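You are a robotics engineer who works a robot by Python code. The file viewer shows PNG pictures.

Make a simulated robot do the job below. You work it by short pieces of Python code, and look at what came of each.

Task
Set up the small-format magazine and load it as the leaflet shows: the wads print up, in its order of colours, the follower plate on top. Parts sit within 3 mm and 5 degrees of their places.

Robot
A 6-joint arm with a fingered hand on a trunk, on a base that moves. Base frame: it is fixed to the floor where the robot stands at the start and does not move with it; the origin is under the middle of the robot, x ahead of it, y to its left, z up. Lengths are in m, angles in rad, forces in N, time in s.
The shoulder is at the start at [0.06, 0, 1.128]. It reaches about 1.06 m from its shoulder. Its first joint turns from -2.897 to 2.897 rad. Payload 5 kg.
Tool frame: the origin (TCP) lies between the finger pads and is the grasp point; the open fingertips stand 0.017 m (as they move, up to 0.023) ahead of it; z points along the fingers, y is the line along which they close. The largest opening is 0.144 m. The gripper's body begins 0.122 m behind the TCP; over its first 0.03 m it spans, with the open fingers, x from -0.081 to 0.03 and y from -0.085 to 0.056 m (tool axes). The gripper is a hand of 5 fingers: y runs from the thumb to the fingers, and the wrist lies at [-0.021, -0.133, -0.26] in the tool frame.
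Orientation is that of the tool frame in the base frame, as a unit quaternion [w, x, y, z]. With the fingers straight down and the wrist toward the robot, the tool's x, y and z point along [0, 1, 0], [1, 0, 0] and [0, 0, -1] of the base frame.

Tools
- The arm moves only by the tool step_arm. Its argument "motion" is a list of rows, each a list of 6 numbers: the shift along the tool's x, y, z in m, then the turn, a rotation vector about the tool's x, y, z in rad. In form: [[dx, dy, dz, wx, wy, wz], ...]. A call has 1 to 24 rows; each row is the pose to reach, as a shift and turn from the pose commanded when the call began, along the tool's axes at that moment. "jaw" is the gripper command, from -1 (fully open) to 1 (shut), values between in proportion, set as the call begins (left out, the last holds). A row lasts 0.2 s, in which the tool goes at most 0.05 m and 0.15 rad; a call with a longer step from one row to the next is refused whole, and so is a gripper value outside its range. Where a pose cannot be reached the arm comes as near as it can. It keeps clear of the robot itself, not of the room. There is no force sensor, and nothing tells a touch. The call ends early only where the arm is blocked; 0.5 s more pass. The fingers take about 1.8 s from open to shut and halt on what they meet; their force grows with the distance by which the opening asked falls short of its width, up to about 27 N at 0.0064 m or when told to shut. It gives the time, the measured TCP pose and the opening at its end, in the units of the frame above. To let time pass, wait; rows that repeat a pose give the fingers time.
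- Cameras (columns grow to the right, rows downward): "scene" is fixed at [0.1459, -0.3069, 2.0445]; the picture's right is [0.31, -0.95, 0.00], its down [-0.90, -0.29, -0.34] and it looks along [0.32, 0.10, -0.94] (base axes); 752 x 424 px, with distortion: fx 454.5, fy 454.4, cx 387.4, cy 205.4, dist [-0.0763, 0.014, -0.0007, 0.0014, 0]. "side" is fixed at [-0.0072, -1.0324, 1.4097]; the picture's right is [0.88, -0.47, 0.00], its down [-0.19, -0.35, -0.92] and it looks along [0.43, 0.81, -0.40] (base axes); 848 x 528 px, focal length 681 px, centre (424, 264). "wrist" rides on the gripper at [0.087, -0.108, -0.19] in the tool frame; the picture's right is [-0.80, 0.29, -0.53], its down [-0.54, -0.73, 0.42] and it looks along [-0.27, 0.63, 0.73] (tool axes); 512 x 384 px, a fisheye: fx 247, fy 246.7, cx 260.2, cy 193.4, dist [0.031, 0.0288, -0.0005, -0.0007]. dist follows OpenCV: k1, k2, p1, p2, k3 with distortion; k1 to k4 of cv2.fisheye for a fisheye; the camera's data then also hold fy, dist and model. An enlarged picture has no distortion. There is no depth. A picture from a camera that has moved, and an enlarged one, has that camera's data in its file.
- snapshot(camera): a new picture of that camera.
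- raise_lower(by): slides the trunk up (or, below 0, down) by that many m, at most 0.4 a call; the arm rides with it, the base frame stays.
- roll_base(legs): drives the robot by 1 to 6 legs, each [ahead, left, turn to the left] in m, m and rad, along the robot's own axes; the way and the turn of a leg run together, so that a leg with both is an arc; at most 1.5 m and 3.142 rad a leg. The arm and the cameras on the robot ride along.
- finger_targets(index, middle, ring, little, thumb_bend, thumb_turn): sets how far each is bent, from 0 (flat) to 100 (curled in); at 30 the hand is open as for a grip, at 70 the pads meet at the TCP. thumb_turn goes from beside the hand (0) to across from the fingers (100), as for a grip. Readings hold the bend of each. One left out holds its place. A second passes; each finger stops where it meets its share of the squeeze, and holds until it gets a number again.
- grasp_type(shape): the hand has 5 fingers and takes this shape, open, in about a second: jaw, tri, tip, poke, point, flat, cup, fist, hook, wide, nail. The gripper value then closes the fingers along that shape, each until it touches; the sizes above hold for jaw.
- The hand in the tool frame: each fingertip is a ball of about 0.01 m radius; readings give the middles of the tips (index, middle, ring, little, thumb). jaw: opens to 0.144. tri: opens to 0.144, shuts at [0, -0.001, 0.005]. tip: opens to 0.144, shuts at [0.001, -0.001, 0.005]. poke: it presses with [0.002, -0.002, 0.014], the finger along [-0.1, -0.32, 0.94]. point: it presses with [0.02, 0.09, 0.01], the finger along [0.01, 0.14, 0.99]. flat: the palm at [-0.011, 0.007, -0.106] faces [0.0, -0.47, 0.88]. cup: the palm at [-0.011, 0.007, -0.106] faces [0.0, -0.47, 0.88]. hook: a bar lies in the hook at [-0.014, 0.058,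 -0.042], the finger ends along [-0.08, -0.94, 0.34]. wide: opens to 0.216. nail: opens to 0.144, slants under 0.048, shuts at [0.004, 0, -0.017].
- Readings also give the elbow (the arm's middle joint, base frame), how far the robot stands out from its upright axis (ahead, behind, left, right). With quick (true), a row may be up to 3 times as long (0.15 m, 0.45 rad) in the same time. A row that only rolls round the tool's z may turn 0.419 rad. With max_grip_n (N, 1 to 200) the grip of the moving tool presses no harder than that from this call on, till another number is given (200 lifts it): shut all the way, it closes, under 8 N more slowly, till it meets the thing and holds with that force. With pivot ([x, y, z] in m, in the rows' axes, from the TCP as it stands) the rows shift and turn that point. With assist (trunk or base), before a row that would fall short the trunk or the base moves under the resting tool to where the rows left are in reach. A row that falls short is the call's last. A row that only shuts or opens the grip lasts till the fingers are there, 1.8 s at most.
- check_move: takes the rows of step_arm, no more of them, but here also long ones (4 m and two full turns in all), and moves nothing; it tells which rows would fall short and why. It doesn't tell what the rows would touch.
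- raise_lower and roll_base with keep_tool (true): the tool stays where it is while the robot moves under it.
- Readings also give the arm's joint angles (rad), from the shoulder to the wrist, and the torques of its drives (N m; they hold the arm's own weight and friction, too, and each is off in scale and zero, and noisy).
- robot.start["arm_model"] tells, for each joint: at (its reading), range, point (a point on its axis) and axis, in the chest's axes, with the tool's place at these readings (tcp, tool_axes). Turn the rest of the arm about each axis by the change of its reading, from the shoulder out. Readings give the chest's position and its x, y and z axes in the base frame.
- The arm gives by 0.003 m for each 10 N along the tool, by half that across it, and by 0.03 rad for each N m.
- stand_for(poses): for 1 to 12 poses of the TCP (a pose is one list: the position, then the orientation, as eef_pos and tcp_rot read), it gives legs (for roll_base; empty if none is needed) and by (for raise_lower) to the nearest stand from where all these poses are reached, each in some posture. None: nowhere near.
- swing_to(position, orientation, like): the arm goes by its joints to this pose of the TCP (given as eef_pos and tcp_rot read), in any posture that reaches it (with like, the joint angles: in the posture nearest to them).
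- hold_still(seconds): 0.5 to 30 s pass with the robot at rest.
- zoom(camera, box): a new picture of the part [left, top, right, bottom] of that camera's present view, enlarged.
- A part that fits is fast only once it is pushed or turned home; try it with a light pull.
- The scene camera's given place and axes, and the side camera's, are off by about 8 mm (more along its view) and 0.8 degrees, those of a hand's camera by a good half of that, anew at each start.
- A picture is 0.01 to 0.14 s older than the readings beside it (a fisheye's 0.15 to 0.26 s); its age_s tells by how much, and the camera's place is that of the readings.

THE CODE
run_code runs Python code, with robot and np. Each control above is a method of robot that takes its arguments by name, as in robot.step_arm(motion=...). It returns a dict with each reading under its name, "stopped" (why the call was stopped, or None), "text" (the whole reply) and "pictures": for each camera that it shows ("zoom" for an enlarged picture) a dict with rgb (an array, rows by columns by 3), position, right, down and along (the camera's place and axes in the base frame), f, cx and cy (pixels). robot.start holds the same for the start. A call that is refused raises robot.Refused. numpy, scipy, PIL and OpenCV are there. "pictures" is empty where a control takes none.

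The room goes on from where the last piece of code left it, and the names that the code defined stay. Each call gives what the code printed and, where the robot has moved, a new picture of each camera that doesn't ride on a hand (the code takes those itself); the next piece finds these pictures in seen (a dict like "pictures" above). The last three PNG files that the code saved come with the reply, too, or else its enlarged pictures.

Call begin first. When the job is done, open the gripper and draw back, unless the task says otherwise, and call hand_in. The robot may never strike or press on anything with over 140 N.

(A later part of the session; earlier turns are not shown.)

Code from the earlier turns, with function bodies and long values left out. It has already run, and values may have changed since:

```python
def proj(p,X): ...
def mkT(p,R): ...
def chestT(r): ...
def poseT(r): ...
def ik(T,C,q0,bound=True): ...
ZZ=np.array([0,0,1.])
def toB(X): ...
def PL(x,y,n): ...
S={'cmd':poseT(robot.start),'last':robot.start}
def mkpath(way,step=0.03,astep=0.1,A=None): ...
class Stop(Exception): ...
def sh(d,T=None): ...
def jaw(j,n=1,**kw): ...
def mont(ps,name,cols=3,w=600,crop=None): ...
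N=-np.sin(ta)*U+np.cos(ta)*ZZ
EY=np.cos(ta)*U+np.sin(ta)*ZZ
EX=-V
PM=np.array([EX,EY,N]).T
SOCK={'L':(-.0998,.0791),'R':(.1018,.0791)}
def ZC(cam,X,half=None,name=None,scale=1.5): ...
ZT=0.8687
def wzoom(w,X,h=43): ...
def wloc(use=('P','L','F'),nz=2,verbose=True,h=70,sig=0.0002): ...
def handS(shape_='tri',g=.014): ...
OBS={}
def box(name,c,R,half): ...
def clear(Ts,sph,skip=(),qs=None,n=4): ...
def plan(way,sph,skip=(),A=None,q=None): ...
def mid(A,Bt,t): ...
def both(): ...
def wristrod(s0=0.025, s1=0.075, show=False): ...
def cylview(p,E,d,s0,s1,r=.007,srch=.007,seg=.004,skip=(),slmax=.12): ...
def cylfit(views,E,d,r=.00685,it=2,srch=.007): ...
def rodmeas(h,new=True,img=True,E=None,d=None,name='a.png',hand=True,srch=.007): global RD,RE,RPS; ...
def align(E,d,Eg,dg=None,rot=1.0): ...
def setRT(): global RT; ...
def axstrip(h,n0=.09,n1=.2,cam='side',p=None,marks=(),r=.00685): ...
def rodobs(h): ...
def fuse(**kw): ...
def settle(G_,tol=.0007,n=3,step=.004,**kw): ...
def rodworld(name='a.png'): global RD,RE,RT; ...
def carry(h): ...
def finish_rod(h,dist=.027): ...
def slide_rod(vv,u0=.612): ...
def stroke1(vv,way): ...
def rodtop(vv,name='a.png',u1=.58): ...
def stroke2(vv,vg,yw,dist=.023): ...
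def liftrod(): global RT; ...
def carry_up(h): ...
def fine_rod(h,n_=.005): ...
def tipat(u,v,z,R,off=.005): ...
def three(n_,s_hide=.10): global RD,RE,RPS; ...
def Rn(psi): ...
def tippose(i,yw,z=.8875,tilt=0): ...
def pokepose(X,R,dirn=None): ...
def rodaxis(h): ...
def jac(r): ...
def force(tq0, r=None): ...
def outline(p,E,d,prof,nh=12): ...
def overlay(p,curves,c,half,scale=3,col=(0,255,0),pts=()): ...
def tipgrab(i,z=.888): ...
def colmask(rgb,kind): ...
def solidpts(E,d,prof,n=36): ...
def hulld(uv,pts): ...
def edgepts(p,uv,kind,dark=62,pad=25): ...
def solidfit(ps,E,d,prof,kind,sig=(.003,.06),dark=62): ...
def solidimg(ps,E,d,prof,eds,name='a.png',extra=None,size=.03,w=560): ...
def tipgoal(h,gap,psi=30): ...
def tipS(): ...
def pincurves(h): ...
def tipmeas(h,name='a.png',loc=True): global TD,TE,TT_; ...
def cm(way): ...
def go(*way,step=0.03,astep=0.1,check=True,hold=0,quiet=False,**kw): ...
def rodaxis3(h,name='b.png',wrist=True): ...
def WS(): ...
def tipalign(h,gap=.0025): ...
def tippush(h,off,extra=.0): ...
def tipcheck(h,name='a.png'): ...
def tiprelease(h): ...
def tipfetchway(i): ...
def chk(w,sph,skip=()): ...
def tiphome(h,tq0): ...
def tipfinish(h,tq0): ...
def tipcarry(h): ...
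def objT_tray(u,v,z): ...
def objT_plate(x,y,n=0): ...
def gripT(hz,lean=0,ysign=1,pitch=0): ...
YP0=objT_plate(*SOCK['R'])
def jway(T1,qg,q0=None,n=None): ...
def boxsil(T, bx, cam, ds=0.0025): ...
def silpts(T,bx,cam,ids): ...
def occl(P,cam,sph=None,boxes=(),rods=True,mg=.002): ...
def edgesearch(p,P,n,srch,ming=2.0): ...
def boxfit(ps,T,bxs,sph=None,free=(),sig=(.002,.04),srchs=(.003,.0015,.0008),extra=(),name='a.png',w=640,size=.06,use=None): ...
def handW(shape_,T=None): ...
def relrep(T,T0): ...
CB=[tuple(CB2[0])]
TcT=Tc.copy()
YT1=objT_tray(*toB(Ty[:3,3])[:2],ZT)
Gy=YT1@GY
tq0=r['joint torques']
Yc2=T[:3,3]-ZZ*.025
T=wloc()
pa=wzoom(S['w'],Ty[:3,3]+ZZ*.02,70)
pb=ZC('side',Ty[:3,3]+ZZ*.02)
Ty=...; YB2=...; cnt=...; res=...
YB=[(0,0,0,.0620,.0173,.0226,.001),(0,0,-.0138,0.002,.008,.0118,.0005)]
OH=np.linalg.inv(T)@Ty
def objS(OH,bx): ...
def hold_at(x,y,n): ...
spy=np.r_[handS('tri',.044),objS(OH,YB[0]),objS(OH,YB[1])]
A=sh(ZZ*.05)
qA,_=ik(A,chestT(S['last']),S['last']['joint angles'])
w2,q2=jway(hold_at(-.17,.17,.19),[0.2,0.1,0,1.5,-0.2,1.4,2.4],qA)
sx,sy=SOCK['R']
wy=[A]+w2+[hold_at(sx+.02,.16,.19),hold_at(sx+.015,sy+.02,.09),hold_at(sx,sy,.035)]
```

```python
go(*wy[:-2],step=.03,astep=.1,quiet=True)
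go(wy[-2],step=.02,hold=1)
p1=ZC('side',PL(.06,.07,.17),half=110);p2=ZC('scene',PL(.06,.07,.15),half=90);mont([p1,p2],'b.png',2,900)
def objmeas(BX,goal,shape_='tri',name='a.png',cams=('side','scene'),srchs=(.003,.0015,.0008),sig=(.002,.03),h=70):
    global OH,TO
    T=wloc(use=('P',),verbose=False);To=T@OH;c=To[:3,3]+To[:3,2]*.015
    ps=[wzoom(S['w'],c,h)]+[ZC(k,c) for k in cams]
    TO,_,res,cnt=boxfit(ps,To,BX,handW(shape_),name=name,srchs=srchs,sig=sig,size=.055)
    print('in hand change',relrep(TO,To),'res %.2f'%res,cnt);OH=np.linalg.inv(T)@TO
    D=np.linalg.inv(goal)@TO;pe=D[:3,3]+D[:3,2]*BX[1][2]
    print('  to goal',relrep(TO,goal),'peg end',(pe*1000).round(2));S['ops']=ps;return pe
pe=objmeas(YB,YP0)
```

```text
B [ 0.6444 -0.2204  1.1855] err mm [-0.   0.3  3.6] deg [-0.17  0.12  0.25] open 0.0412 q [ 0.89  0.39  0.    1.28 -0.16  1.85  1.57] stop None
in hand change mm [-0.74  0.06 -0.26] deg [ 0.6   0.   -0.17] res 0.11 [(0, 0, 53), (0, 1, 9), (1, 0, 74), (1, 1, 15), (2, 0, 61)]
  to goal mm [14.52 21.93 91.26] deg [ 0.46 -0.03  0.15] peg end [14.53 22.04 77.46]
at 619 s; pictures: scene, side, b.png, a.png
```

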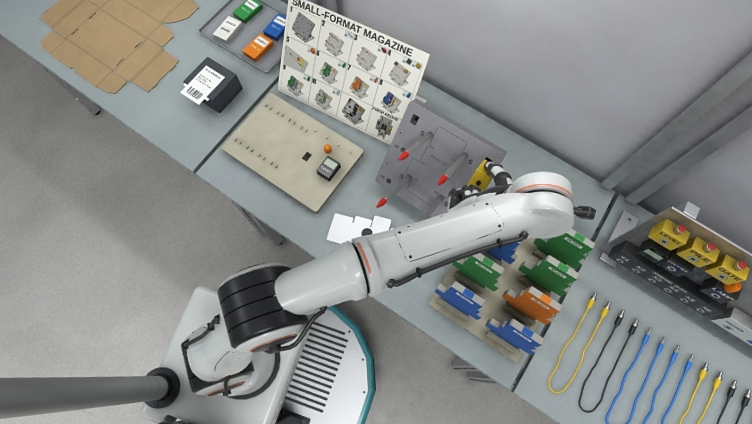

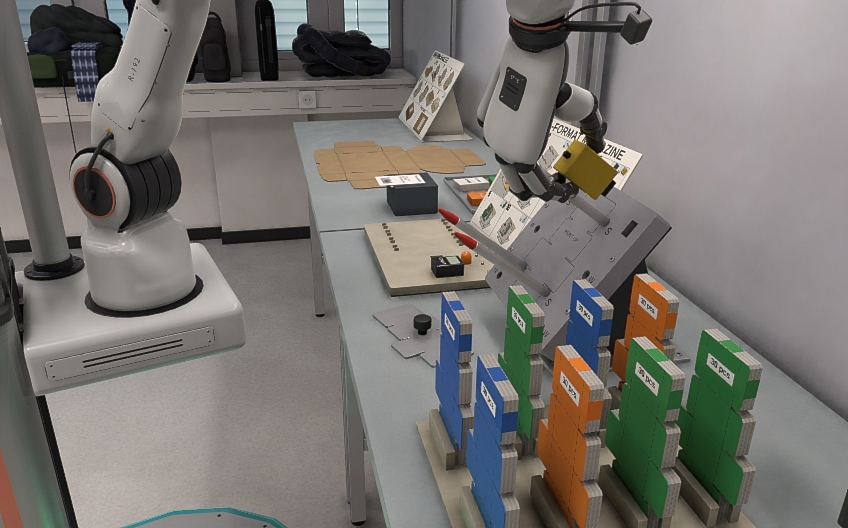

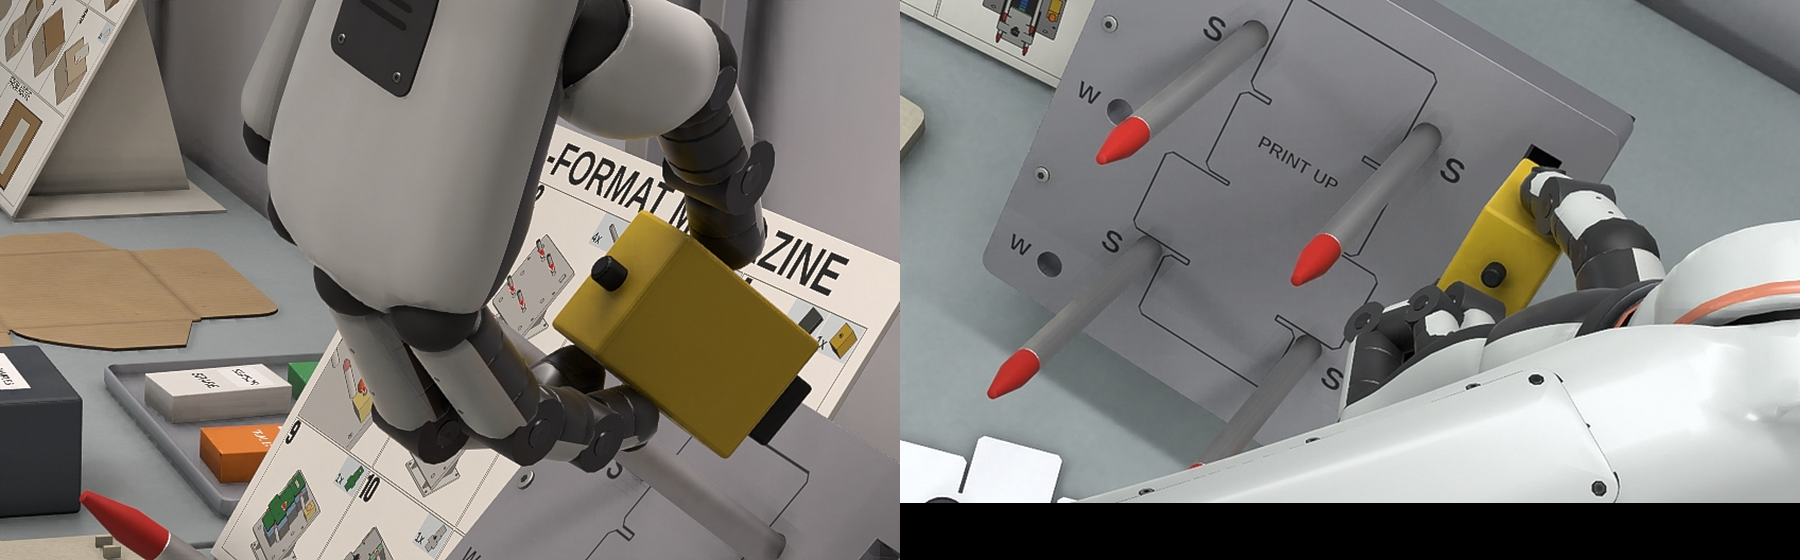

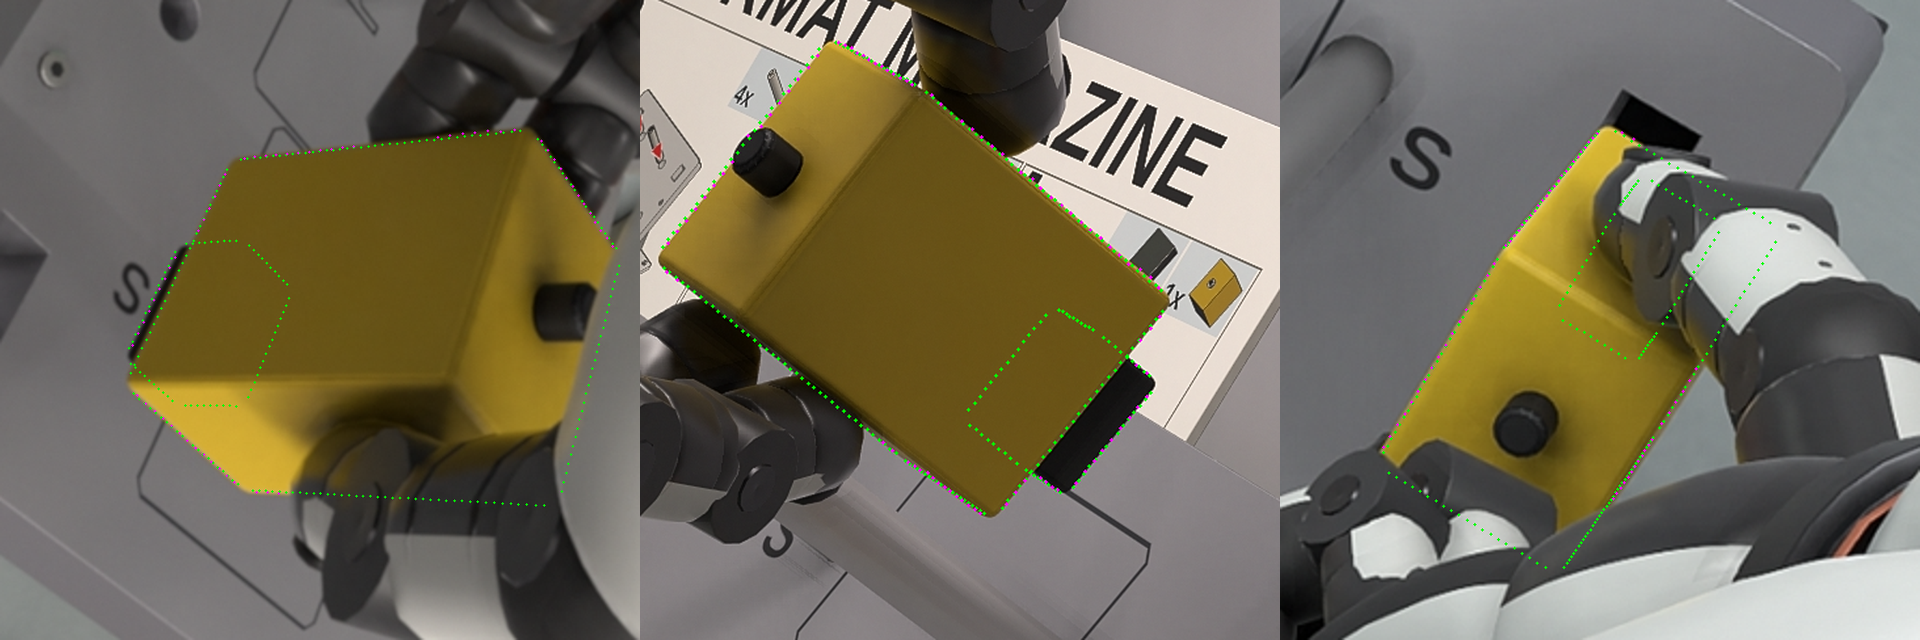

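```python
def objgo(goal,step=.004,gain=1.0,hold=1):
    C=goal@np.linalg.inv(TO)@S['cmd'];go(mid(S['cmd'],C,gain) if gain!=1 else C,step=step,astep=.03,hold=hold,quiet=True)
def sockimg(s,name='b.png',ps=None):
    x,y=SOCK[s];ims=[]
    cs=[(-1,-1),(1,-1),(1,1),(-1,1)];Q=np.array([PL(x+a*.0084,y+b*.0123,0) for a,b in cs]);Q=np.concatenate([np.linspace(Q[k],Q[(k+1)%4],8,endpoint=False) for k in range(4)])
    for p in ps or S['ops']:
        c=proj(p,PL(x,y,.003))[0];half=int(.025*p['f']/np.linalg.norm(PL(x,y,0)-p['position']));ims.append(overlay(p,[proj(p,Q)],c,half,max(1,int(round(320/half)))))
    mont(ims,name,len(ims),640)
objgo(sh(N*.026,YP0),step=.012)
pe=objmeas(YB,YP0,h=80);sockimg('R')
```

```text
in hand change mm [-0.9  -0.63 -0.83] deg [-0.1   0.36 -0.67] res 0.12 [(0, 0, 51), (1, 0, 75), (1, 1, 12), (2, 0, 62)]
  to goal mm [-0.64  0.61 25.68] deg [ 0.14  0.39 -0.57] peg end [-0.73  0.64 11.88]
at 622 s; pictures: scene, side, a.png, b.png
```

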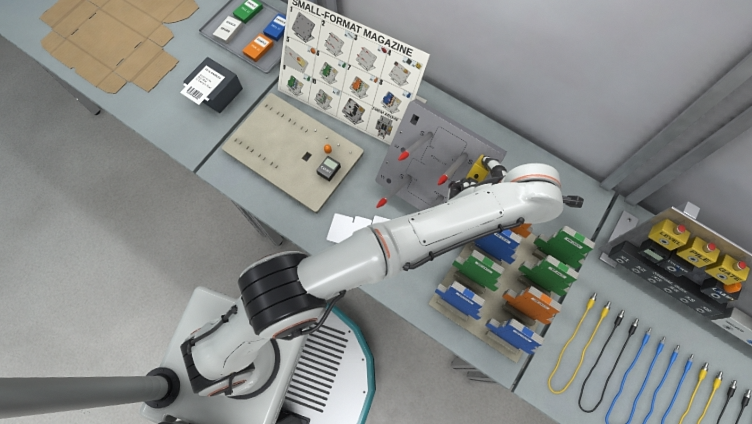

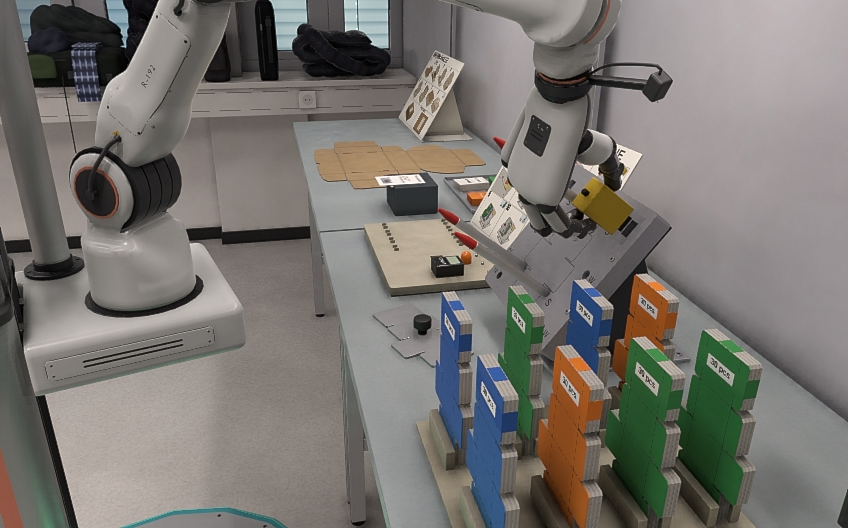

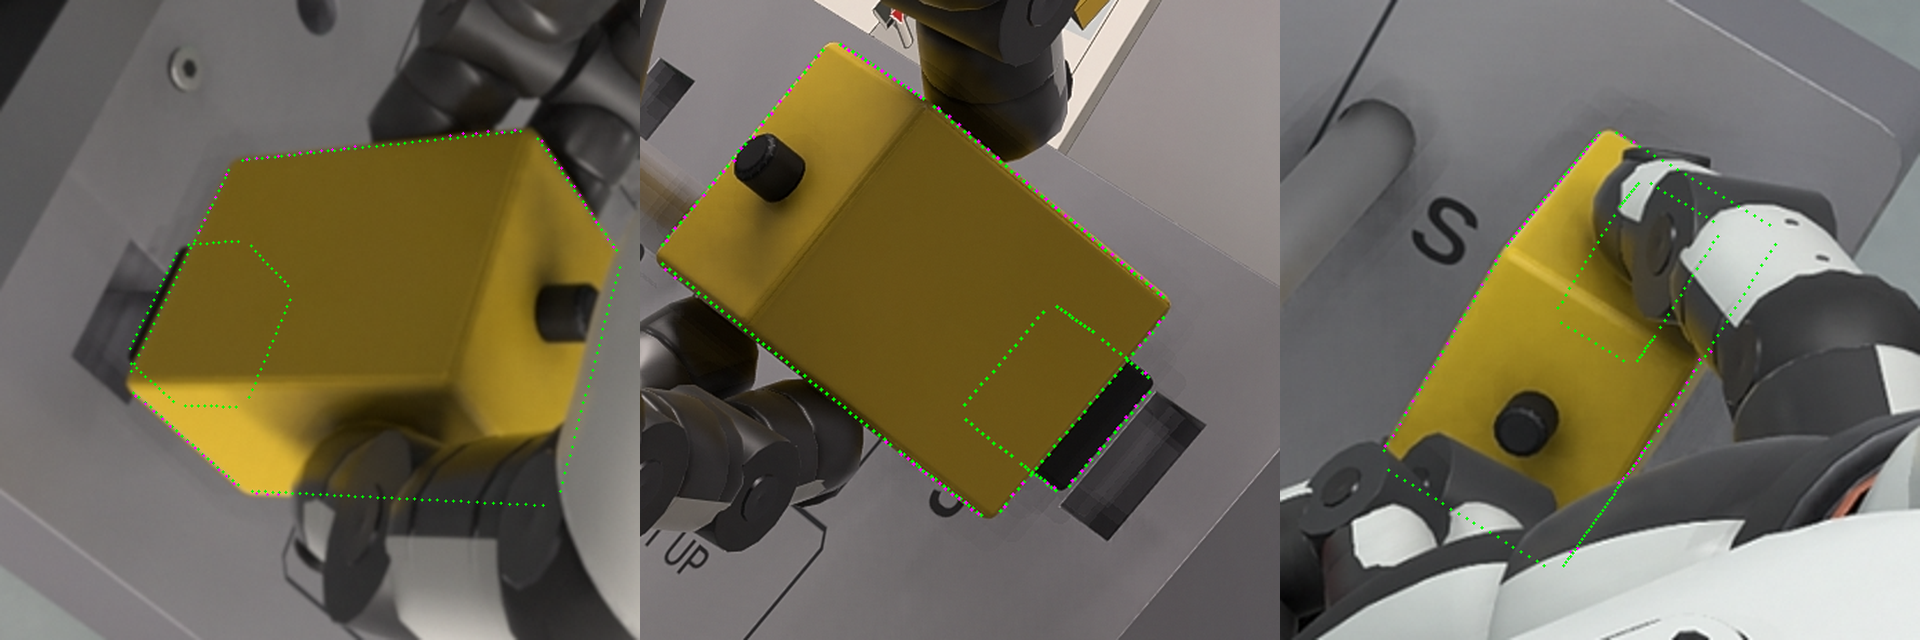

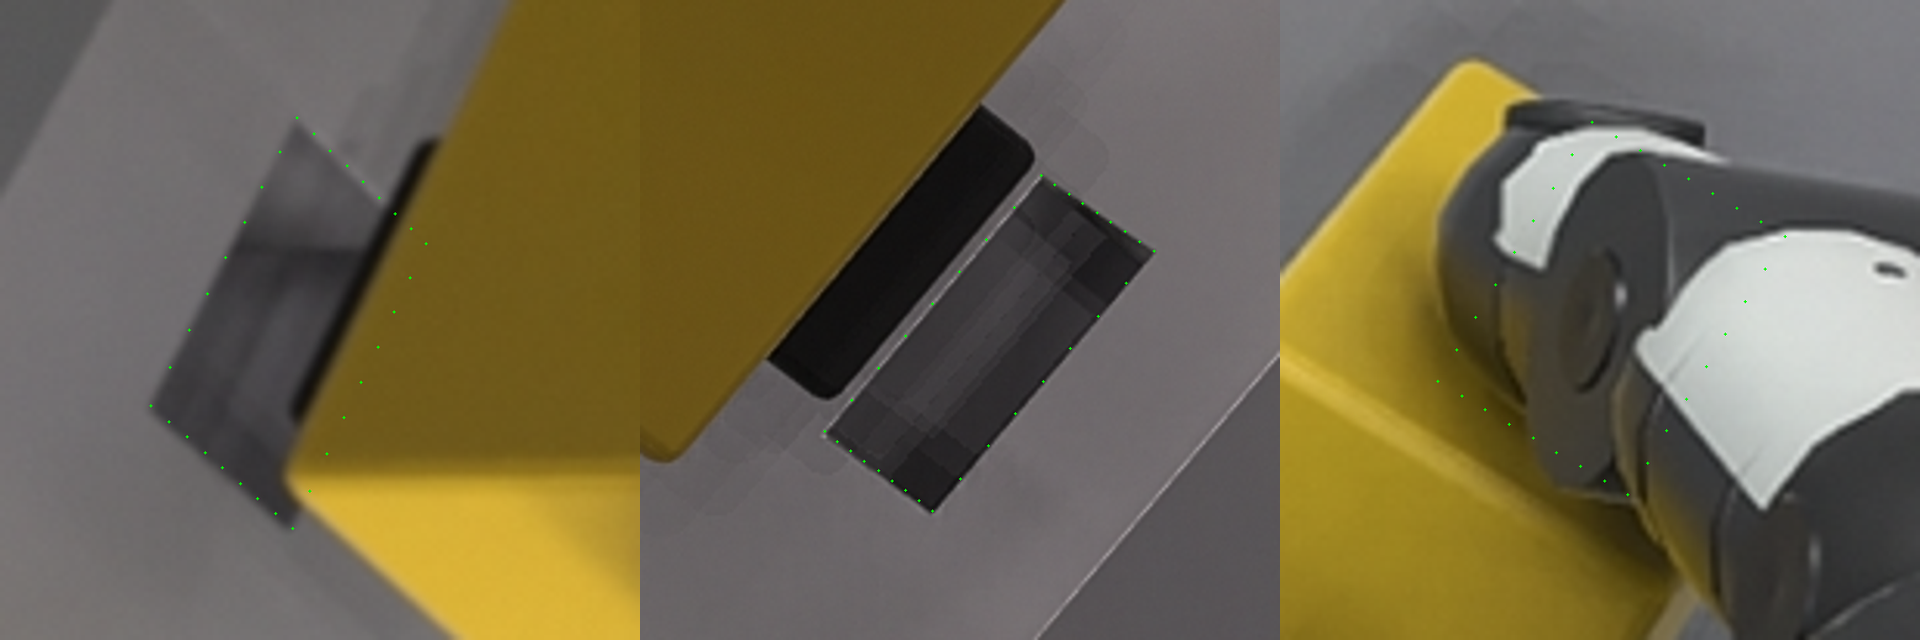

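```python
def objalign(BX,goal,gap=.002,tol=.00045,n=5,**kw):
    for k in range(n):
        objgo(sh(N*(gap-BX[1][2]),goal),gain=1 if k==0 else .7)
        pe=objmeas(BX,goal,**kw)
        if np.abs(pe[:2]).max()<tol: return pe
    raise Stop('not aligned')
pe=objalign(YB,YP0,h=80)
tq0=S['last']['joint torques']
go(sh(-N*(pe[2]+.003)-PM@np.r_[pe[:2]*.5,0]),step=.0012,hold=1,quiet=True);print('F',(force(tq0)@PM).round(1))
pe=objmeas(YB,YP0,h=80);sockimg('R')
```

```text
in hand change mm [0.41 0.54 0.56] deg [ 0.06 -0.32  0.14] res 0.07 [(0, 0, 47), (0, 1, 9), (1, 0, 75), (1, 1, 12), (2, 0, 43)]
  to goal mm [ 0.6   0.71 16.12] deg [-0.05 -0.17  0.09] peg end [0.64 0.69 2.32]
in hand change mm [-0.06 -0.1  -0.07] deg [ 0.04  0.06 -0.03] res 0.07 [(0, 0, 49), (0, 1, 9), (1, 0, 75), (1, 1, 12), (2, 0, 43)]
  to goal mm [-0.48  0.6  15.78] deg [-0.04 -0.14  0.06] peg end [-0.45  0.59  1.98]
in hand change mm [0.26 0.19 0.17] deg [-0.11 -0.03  0.06] res 0.08 [(0, 0, 49), (0, 1, 9), (1, 0, 75), (1, 1, 10), (2, 0, 42)]
  to goal mm [ 0.32 -0.08 15.59] deg [-0.12 -0.16  0.13] peg end [ 0.36 -0.11  1.79]
F [-0.6  0.1 -1.7]
in hand change mm [-0.29 -0.17 -0.21] deg [ 0.11  0.13 -0.05] res 0.05 [(0, 0, 51), (1, 0, 75), (1, 1, 3), (2, 0, 45)]
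  to goal mm [-0.04 -0.57 10.9 ] deg [-0.04 -0.01  0.08] peg end [-0.04 -0.58 -2.9 ]
at 627 s; pictures: scene, side, a.png, b.png
```

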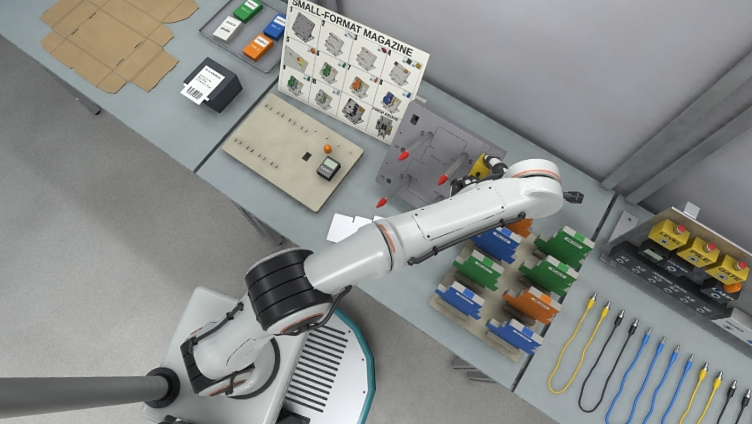

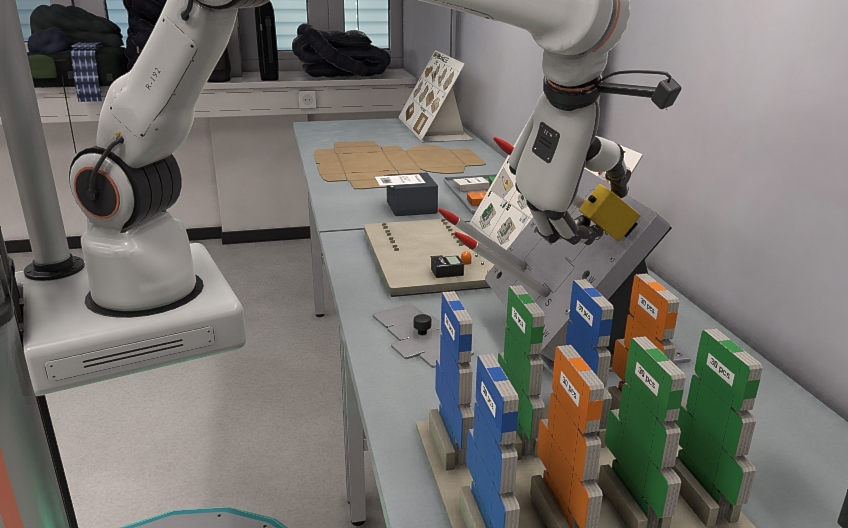

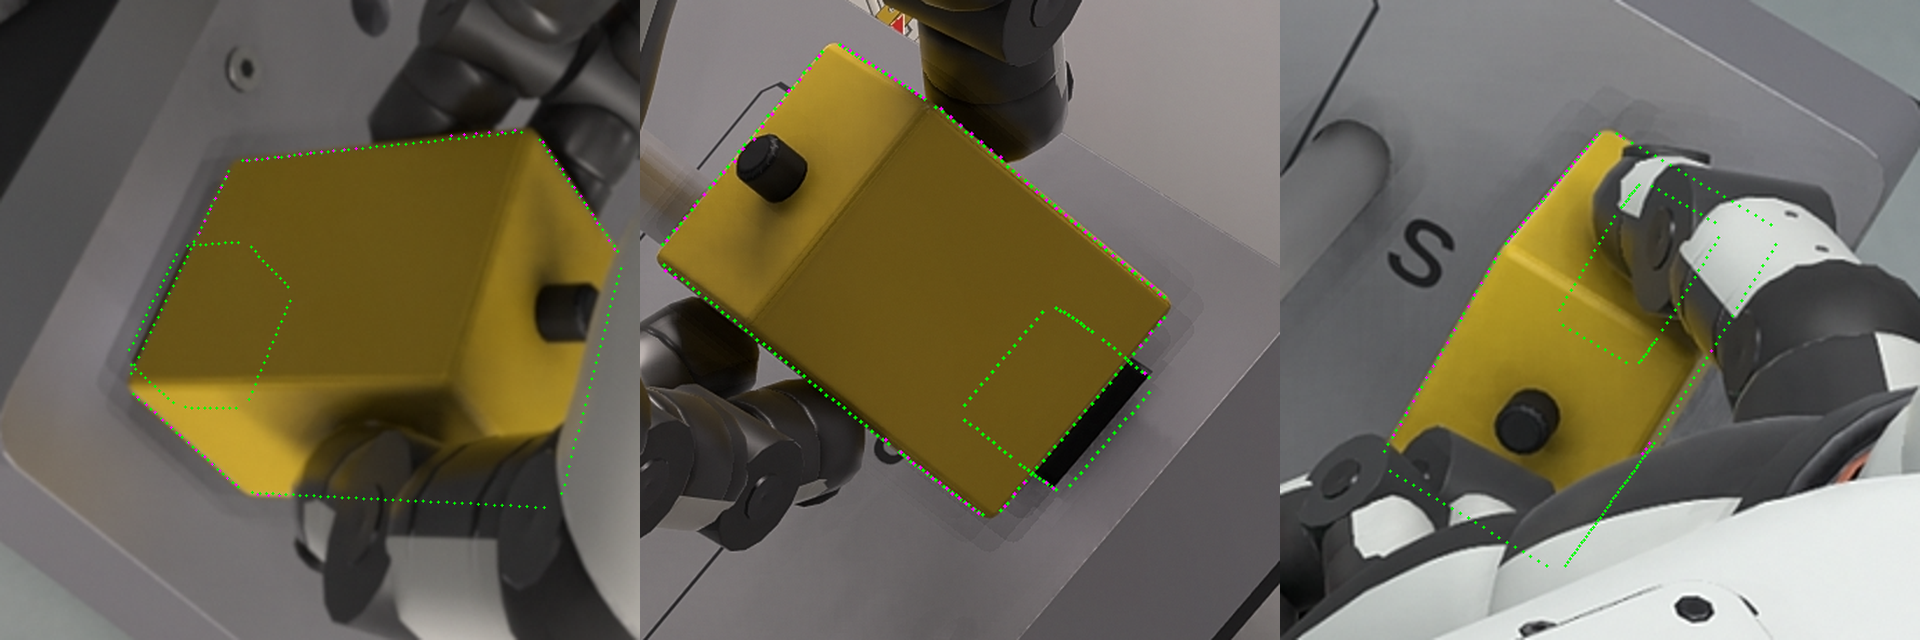

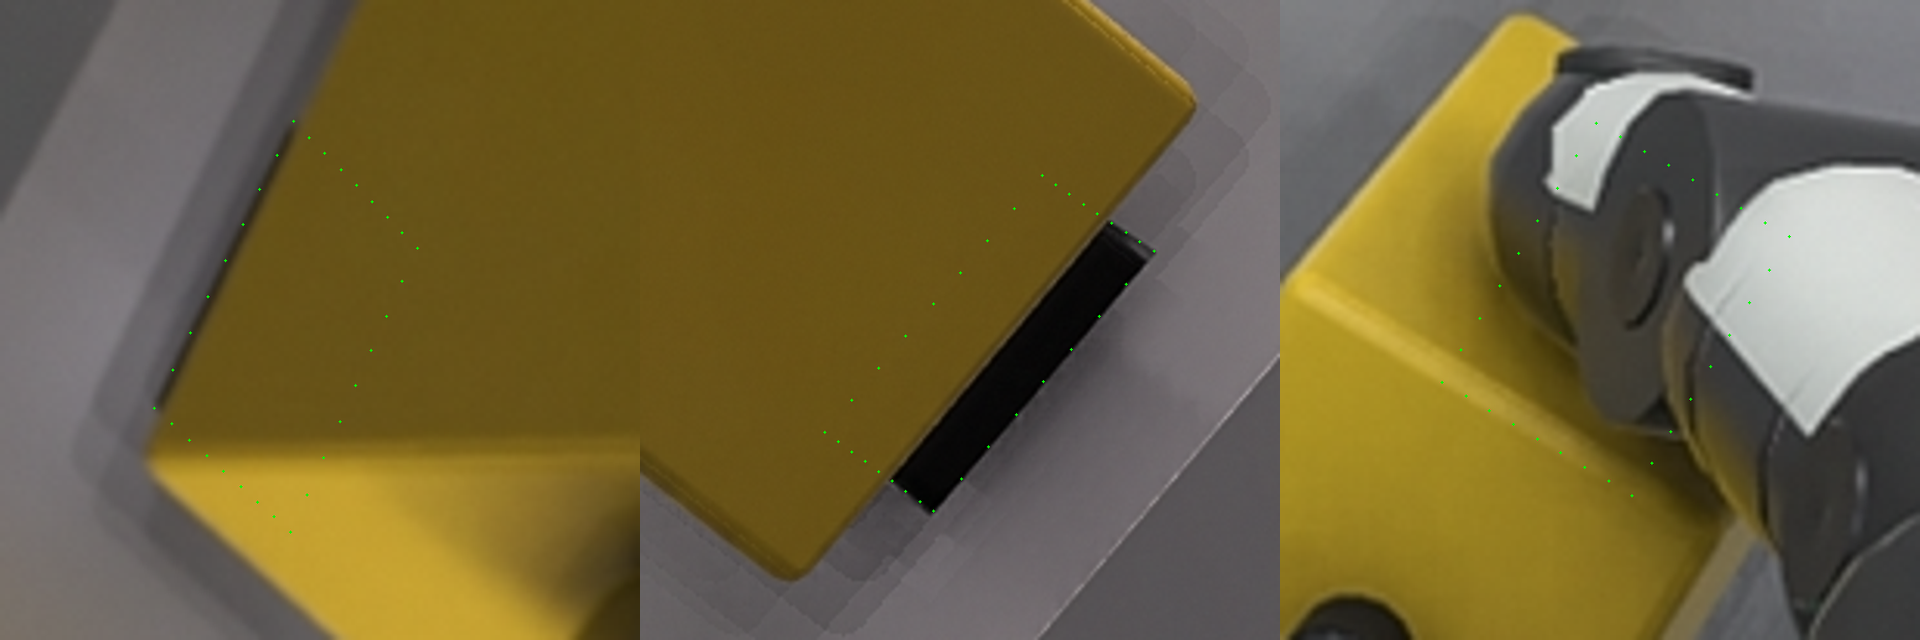

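```python
def objhome(BX,goal,tq0,Fmax=12,**kw):
    for k in range(7):
        gap=(TO[:3,3]-goal[:3,3])@N
        go(sh(-N*min(.004,max(gap,0)+.0015)),step=.0012,hold=1,quiet=True);F=force(tq0)@PM;print('F',F.round(1),S['last']['opening'])
        objmeas(BX,goal,**kw)
        if F[2]<-Fmax or ((TO[:3,3]-goal[:3,3])@N<.0006 and F[2]<-7): break
objhome(YB,YP0,tq0,h=80)
```

```text
F [0.2 0.8 0.7] 0.0412
in hand change mm [0.23 0.16 0.21] deg [ 0.06 -0.16  0.14] res 0.07 [(0, 0, 51), (0, 1, 9), (1, 0, 76), (1, 1, 9), (2, 0, 43)]
  to goal mm [-0.18 -0.68  6.43] deg [ 0.03 -0.16  0.27] peg end [-0.14 -0.67 -7.37]
F [0.2 0.1 0.6] 0.0412
in hand change mm [-0.4   0.13 -0.17] deg [-0.31  0.24  1.49] res 0.09 [(0, 0, 44), (0, 1, 9), (1, 0, 66), (2, 0, 43)]
  to goal mm [-0.09 -0.37  2.67] deg [-0.28  0.06  1.7 ] peg end [ -0.1   -0.43 -11.13]
F [ 1.2  0.5 -2.6] 0.0401
in hand change mm [-0.05 -0.03 -0.27] deg [-0.04 -0.07 -0.27] res 0.06 [(0, 0, 51), (1, 0, 64), (2, 0, 43)]
  to goal mm [-0.28 -0.33 -0.04] deg [-0.27 -0.1   1.39] peg end [ -0.25  -0.39 -13.84]
F [ 0.8  0.4 -5.5] 0.0405
in hand change mm [-0.06  0.03  0.46] deg [ 0.11  0.05 -0.3 ] res 0.05 [(0, 0, 52), (1, 0, 67), (2, 0, 43)]
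  to goal mm [-0.34 -0.26 -0.05] deg [-0.21 -0.04  1.26] peg end [ -0.33  -0.31 -13.85]
F [ 1.3  0.7 -6.1] 0.0407
in hand change mm [0.21 0.33 0.54] deg [-0.14 -0.15  0.34] res 0.08 [(0, 0, 53), (1, 0, 70), (2, 0, 43)]
  to goal mm [-0.2  -0.39 -0.06] deg [-0.33 -0.16  1.52] peg end [ -0.16  -0.47 -13.86]
F [ 2.3  1.4 -9.2] 0.0409
in hand change mm [-0.41 -0.38  0.03] deg [ 0.06  0.04 -0.09] res 0.07 [(0, 0, 52), (1, 0, 68), (2, 0, 43)]
  to goal mm [-0.24 -0.3  -0.11] deg [-0.25 -0.13  1.41] peg end [ -0.2   -0.36 -13.91]
at 635 s; pictures: scene, side, a.png
```

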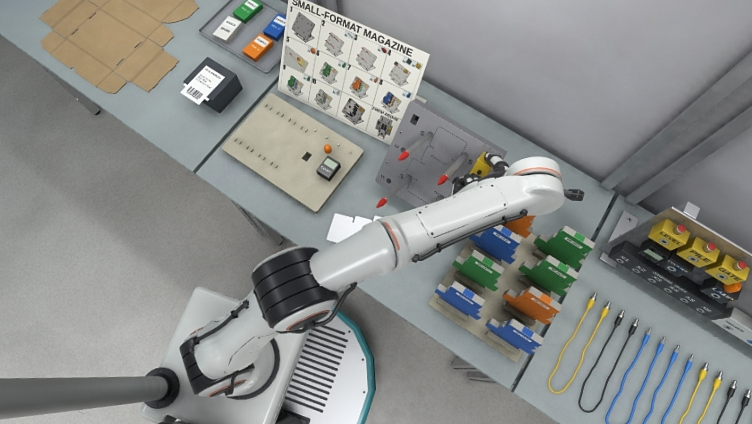

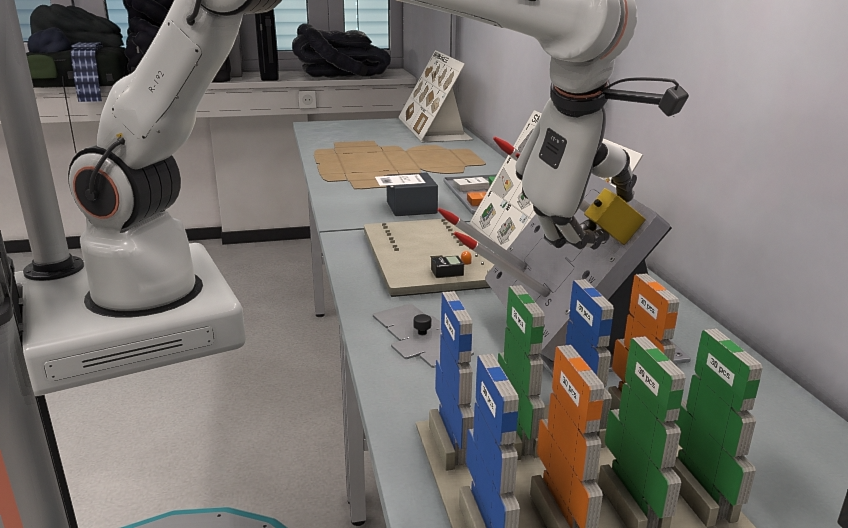

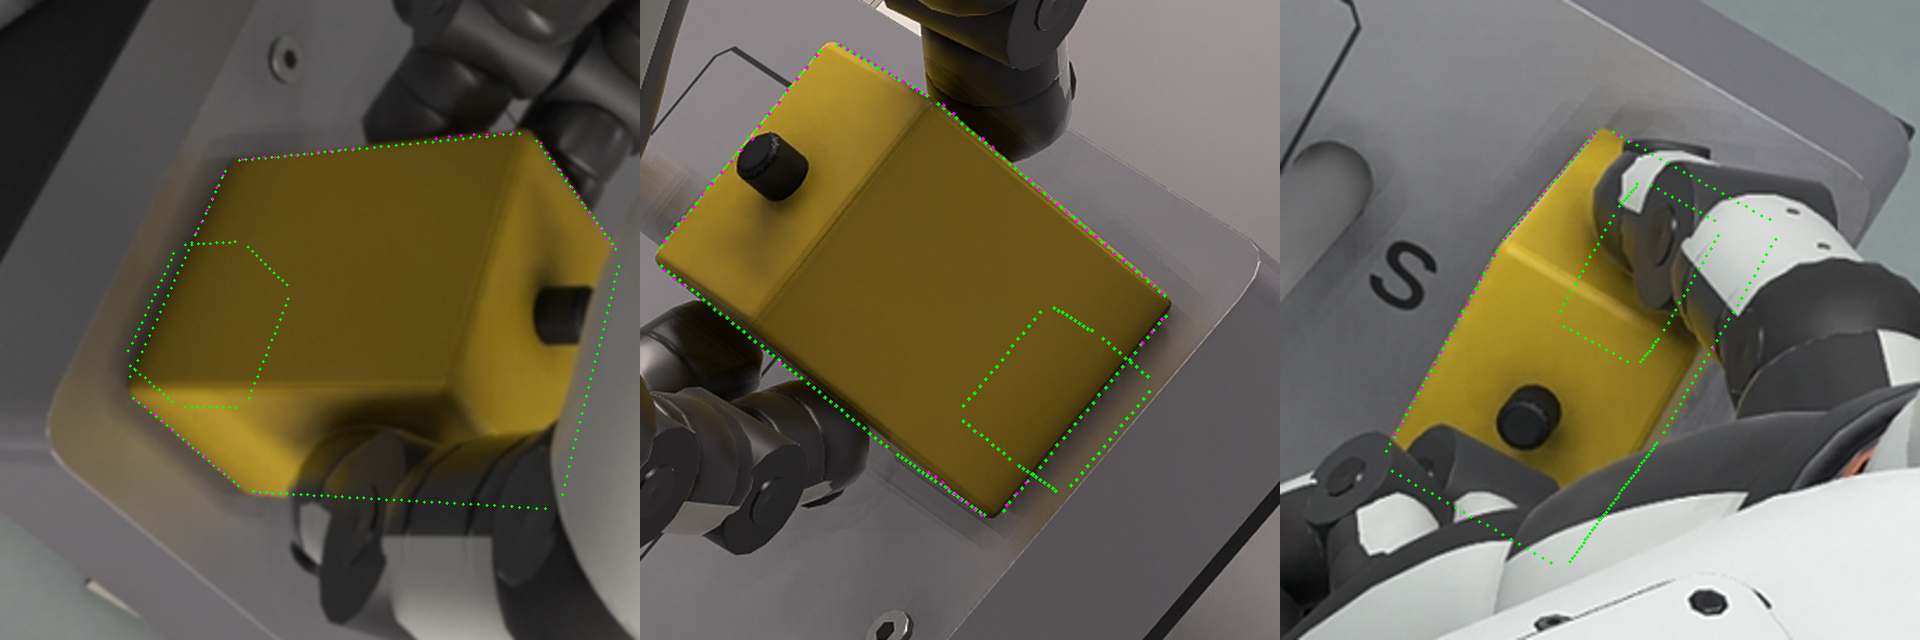

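```python
for st in (.004,.0015,.0015):
    go(sh(N*st),step=.0012,hold=1,quiet=True);F=force(tq0)@PM;print('F',F.round(1),S['last']['opening'])
    pe=objmeas(YB,YP0,h=80)
    if F[2]>4 or (TO[:3,3]-YP0[:3,3])@N>.0015: break
```

```text
F [ 2.5  0.8 -4.8] 0.0415
in hand change mm [ 0.25  0.05 -0.36] deg [-0.03 -0.03 -0.07] res 0.08 [(0, 0, 53), (1, 0, 70), (2, 0, 43)]
  to goal mm [-0.23 -0.34 -0.06] deg [-0.29 -0.12  1.46] peg end [ -0.2   -0.41 -13.86]
F [ 1.  -0.5 -1.8] 0.0415
in hand change mm [ 0.66  0.37 -0.08] deg [-0.08  0.03 -0.13] res 0.07 [(0, 0, 54), (1, 0, 69), (2, 0, 42)]
  to goal mm [-0.28 -0.39  0.02] deg [-0.33 -0.05  1.49] peg end [ -0.27  -0.47 -13.78]
F [0.5 0.7 1. ] 0.0414
in hand change mm [-0.28 -0.39 -0.42] deg [ 0.12  0.05 -0.17] res 0.05 [(0, 0, 53), (1, 0, 70), (2, 0, 43)]
  to goal mm [-0.33 -0.29 -0.04] deg [-0.28 -0.03  1.31] peg end [ -0.32  -0.35 -13.84]
at 639 s; pictures: scene, side, a.png
```

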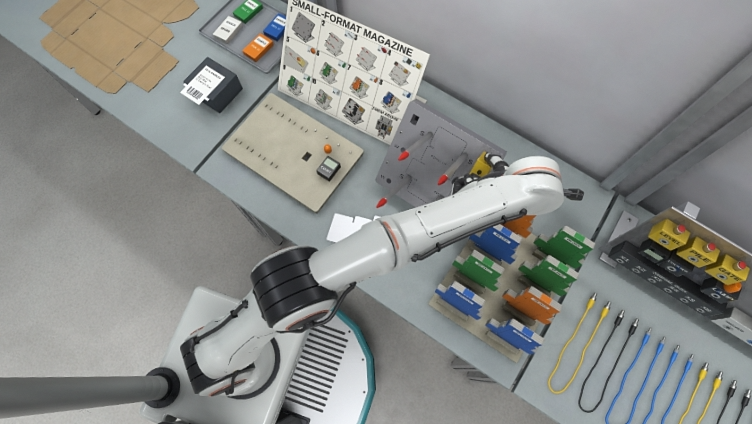

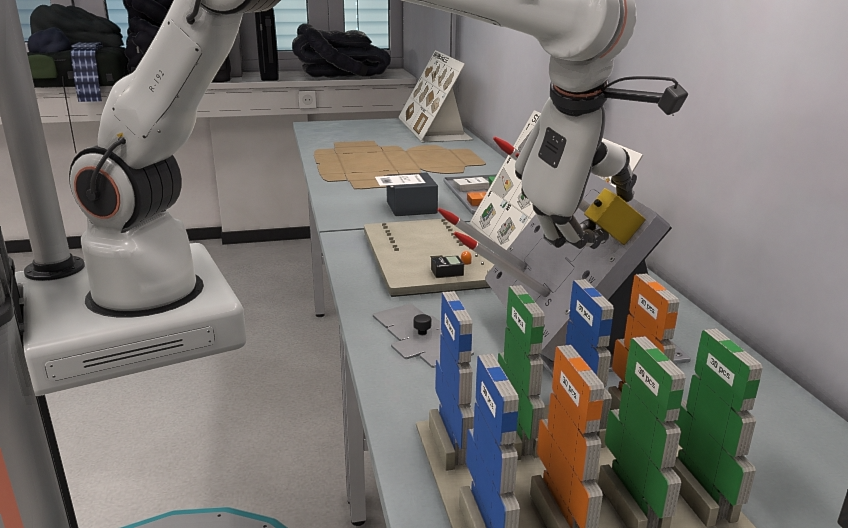

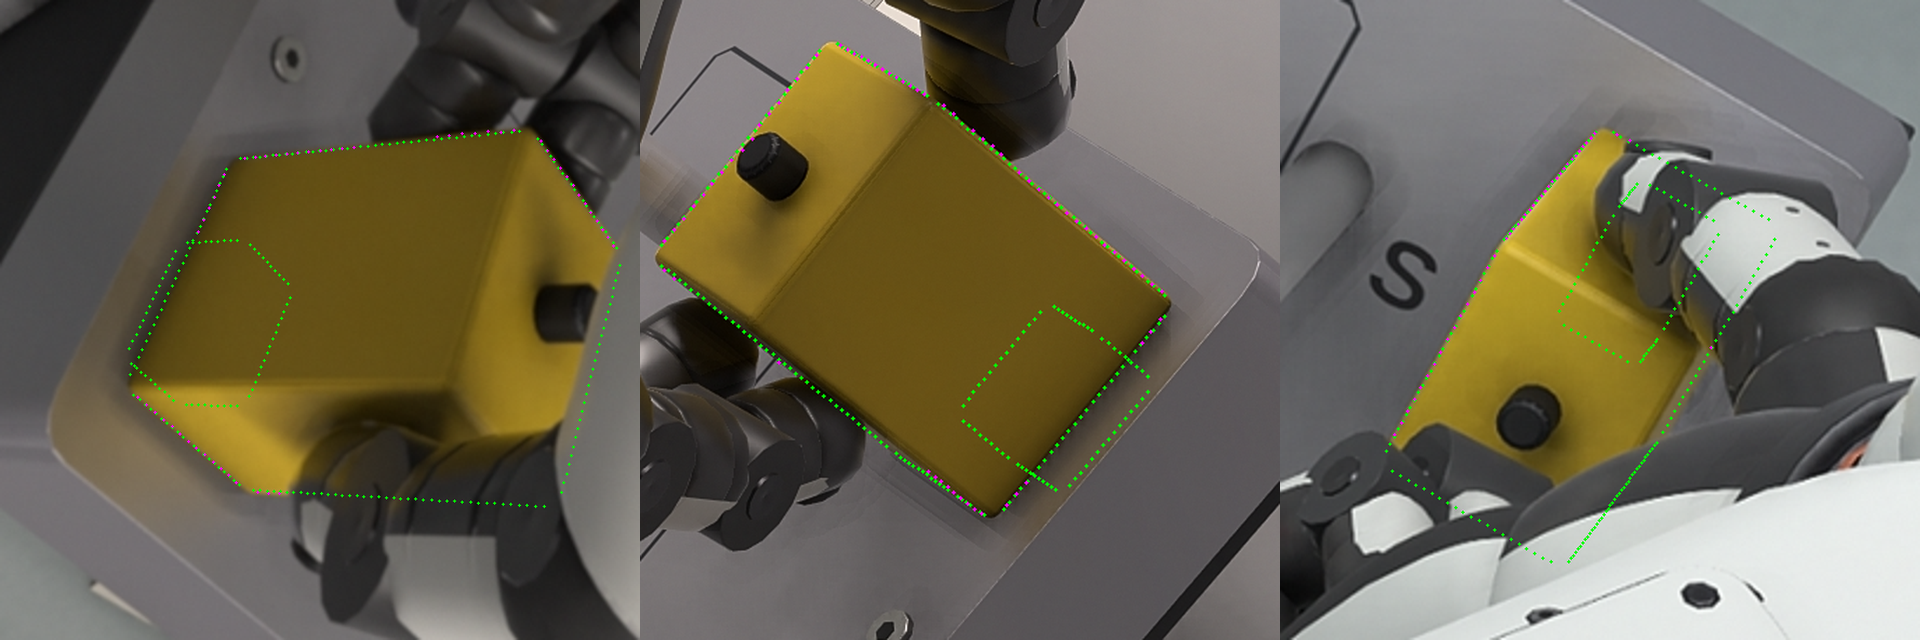

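```python
for st in (.0015,.0015):
    go(sh(N*st),step=.0012,hold=1,quiet=True);F=force(tq0)@PM;print('F',F.round(1),S['last']['opening'])
    pe=objmeas(YB,YP0,h=80)
    if F[2]>5 or (TO[:3,3]-YP0[:3,3])@N>.0015: break
```

```text
F [0.2 0.9 5.2] 0.0413
in hand change mm [-0.07 -0.17 -0.62] deg [ 0.06 -0.01 -0.03] res 0.06 [(0, 0, 50), (1, 0, 68), (2, 0, 43)]
  to goal mm [-0.31 -0.22 -0.08] deg [-0.2  -0.08  1.25] peg end [ -0.29  -0.27 -13.88]
at 641 s; pictures: scene, side, a.png
```

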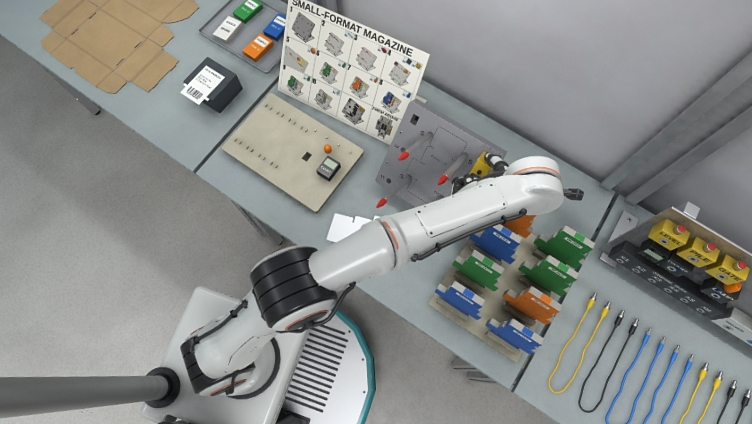

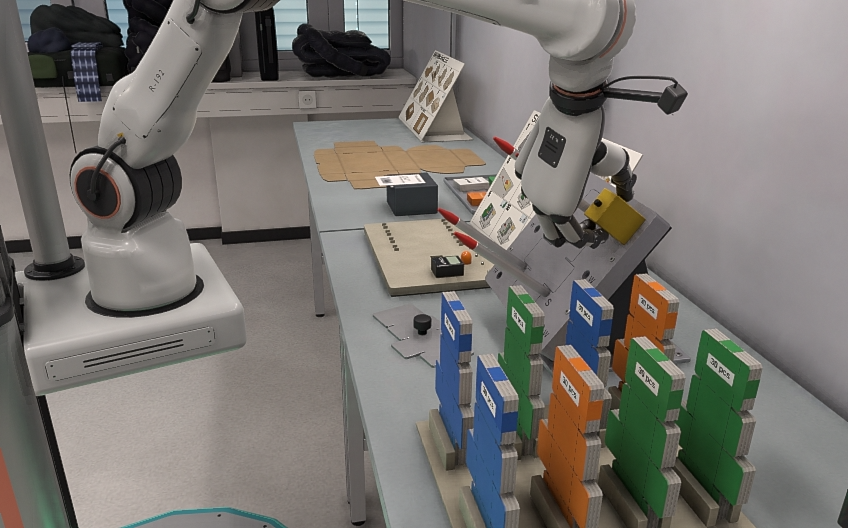

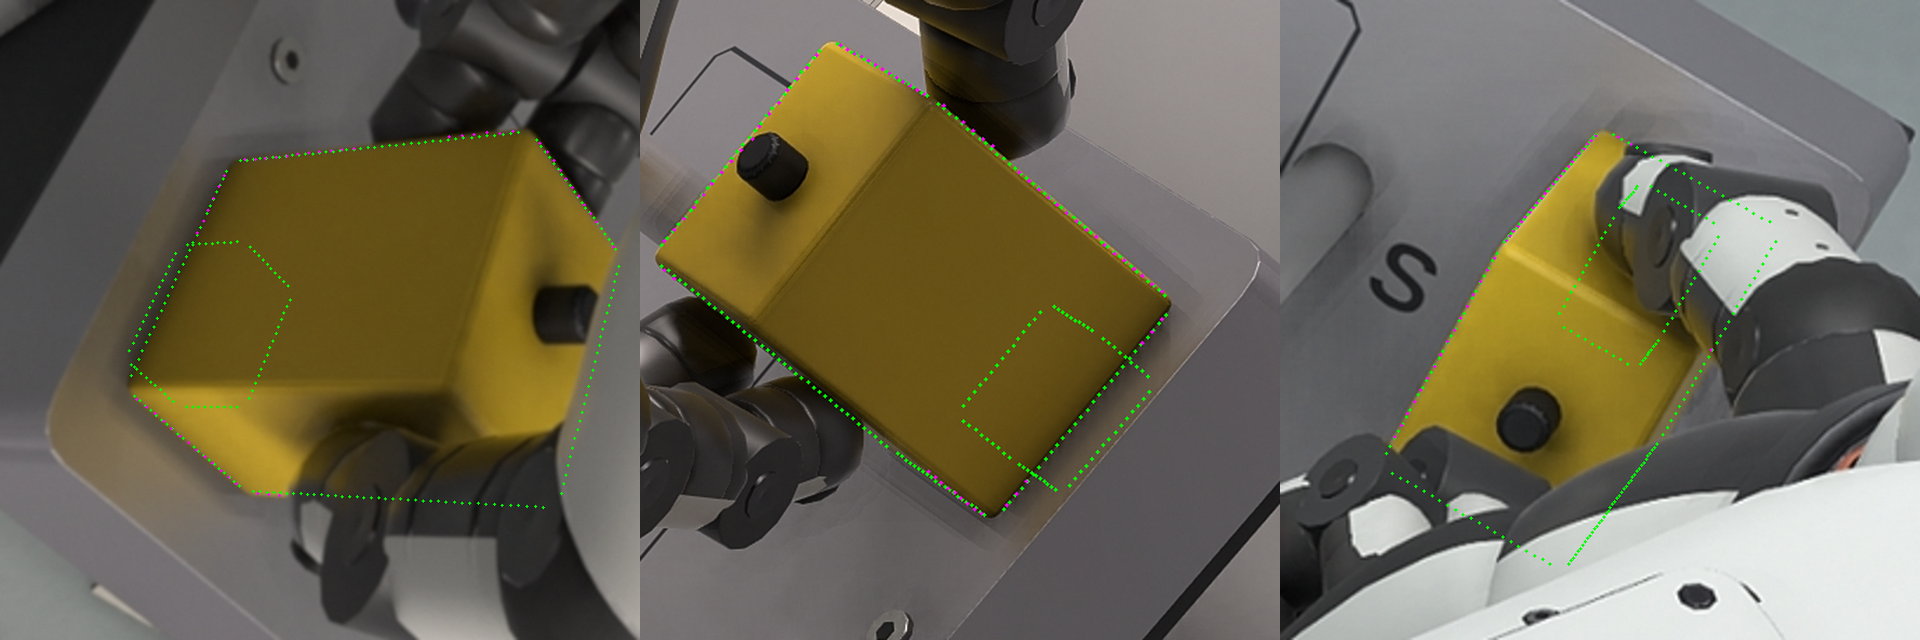

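```python
go(sh(-N*.002),step=.002,quiet=True)
jaw(.12,2);print(S['last']['opening'])
go(sh(N*.045+EX*.006),step=.01,quiet=True);go(sh(N*.05+EX*.012+EY*.02),step=.02,hold=1)
c=YP0[:3,3]+N*.03;TYP,_,res,cnt=boxfit([ZC('side',c),ZC('scene',c)],TO,YB[:1],handW('tri',poseT(S['last'])));print(relrep(TYP,YP0),res,cnt)
box('yellowP',YP0[:3,3]+N*.031,PM,(.0175,.0227,.031))
GC=gripT(.0165,-2,-1);CT1=objT_tray(*toB(TcT[:3,3])[:2],ZT);Gc=CT1@GC
box('counter',CT1[:3,3]+ZZ*.013,CT1[:3,:3],(.0216,.0276,.013))
R_=S['cmd'][:3,:3]
wa=[mkT(PL(sx+.03,.16,.235),R_),mkT(PL(-.15,.17,.235),R_)]
qa=plan(wa,handS('tri',.07))
w2,q2=jway(sh(ZZ*.08,Gc),[0.02,0.88,0,1.21,-0.55,2.07,2.66],qa);print(q2.round(2))
chk(wa+w2+[Gc],handS('tri',.07),('counter',))
```

```text
0.0627
 B [ 0.6396 -0.2251  1.1861] err mm [ 0.9 -0.7  3.5] deg [-0.5  -0.12  0.05] open 0.0627 q [ 0.89  0.38  0.    1.28 -0.18  1.86  1.57] stop None
mm [-0.42 -0.31 -0.06] deg [-0.2   0.05  1.32] 0.061934746892645436 [(0, 0, 96), (1, 0, 87)]
reach True 27 27 [ 0.42  0.01  0.    1.48 -0.17  1.83  2.09] min|q6| 1.83 max|q6| 2.24 min q4 1.07
    ('Rur', np.float64(42.7), 0, [-0.012, 0.045, 0.006])
    ('Tur', np.float64(43.6), 0, [-0.012, 0.045, 0.006])
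    ('Tul', np.float64(55.5), 20, [0.012, 0.059, -0.006])
    ('yellowP', np.float64(70.1), 0, [0.012, 0.045, 0.006])
[ 0.01  0.8   0.    1.15 -0.71  2.3   2.57]
reach True 61 61 [ 0.01  0.9   0.    1.19 -0.58  2.08  2.68] min|q6| 1.83 max|q6| 2.3 min q4 1.07
    ('tray', np.float64(3.3), 60, [-0.012, 0.045, 0.006])
    ('lamp', np.float64(20.7), 60, [0.0, -0.045, 0.004])
    ('table', np.float64(22.3), 60, [-0.012, 0.045, 0.006])
    ('Rur', np.float64(42.7), 0, [-0.012, 0.045, 0.006])
q2min 0.01 q7 1.41 2.68
at 646 s; pictures: scene, side, a.png
```

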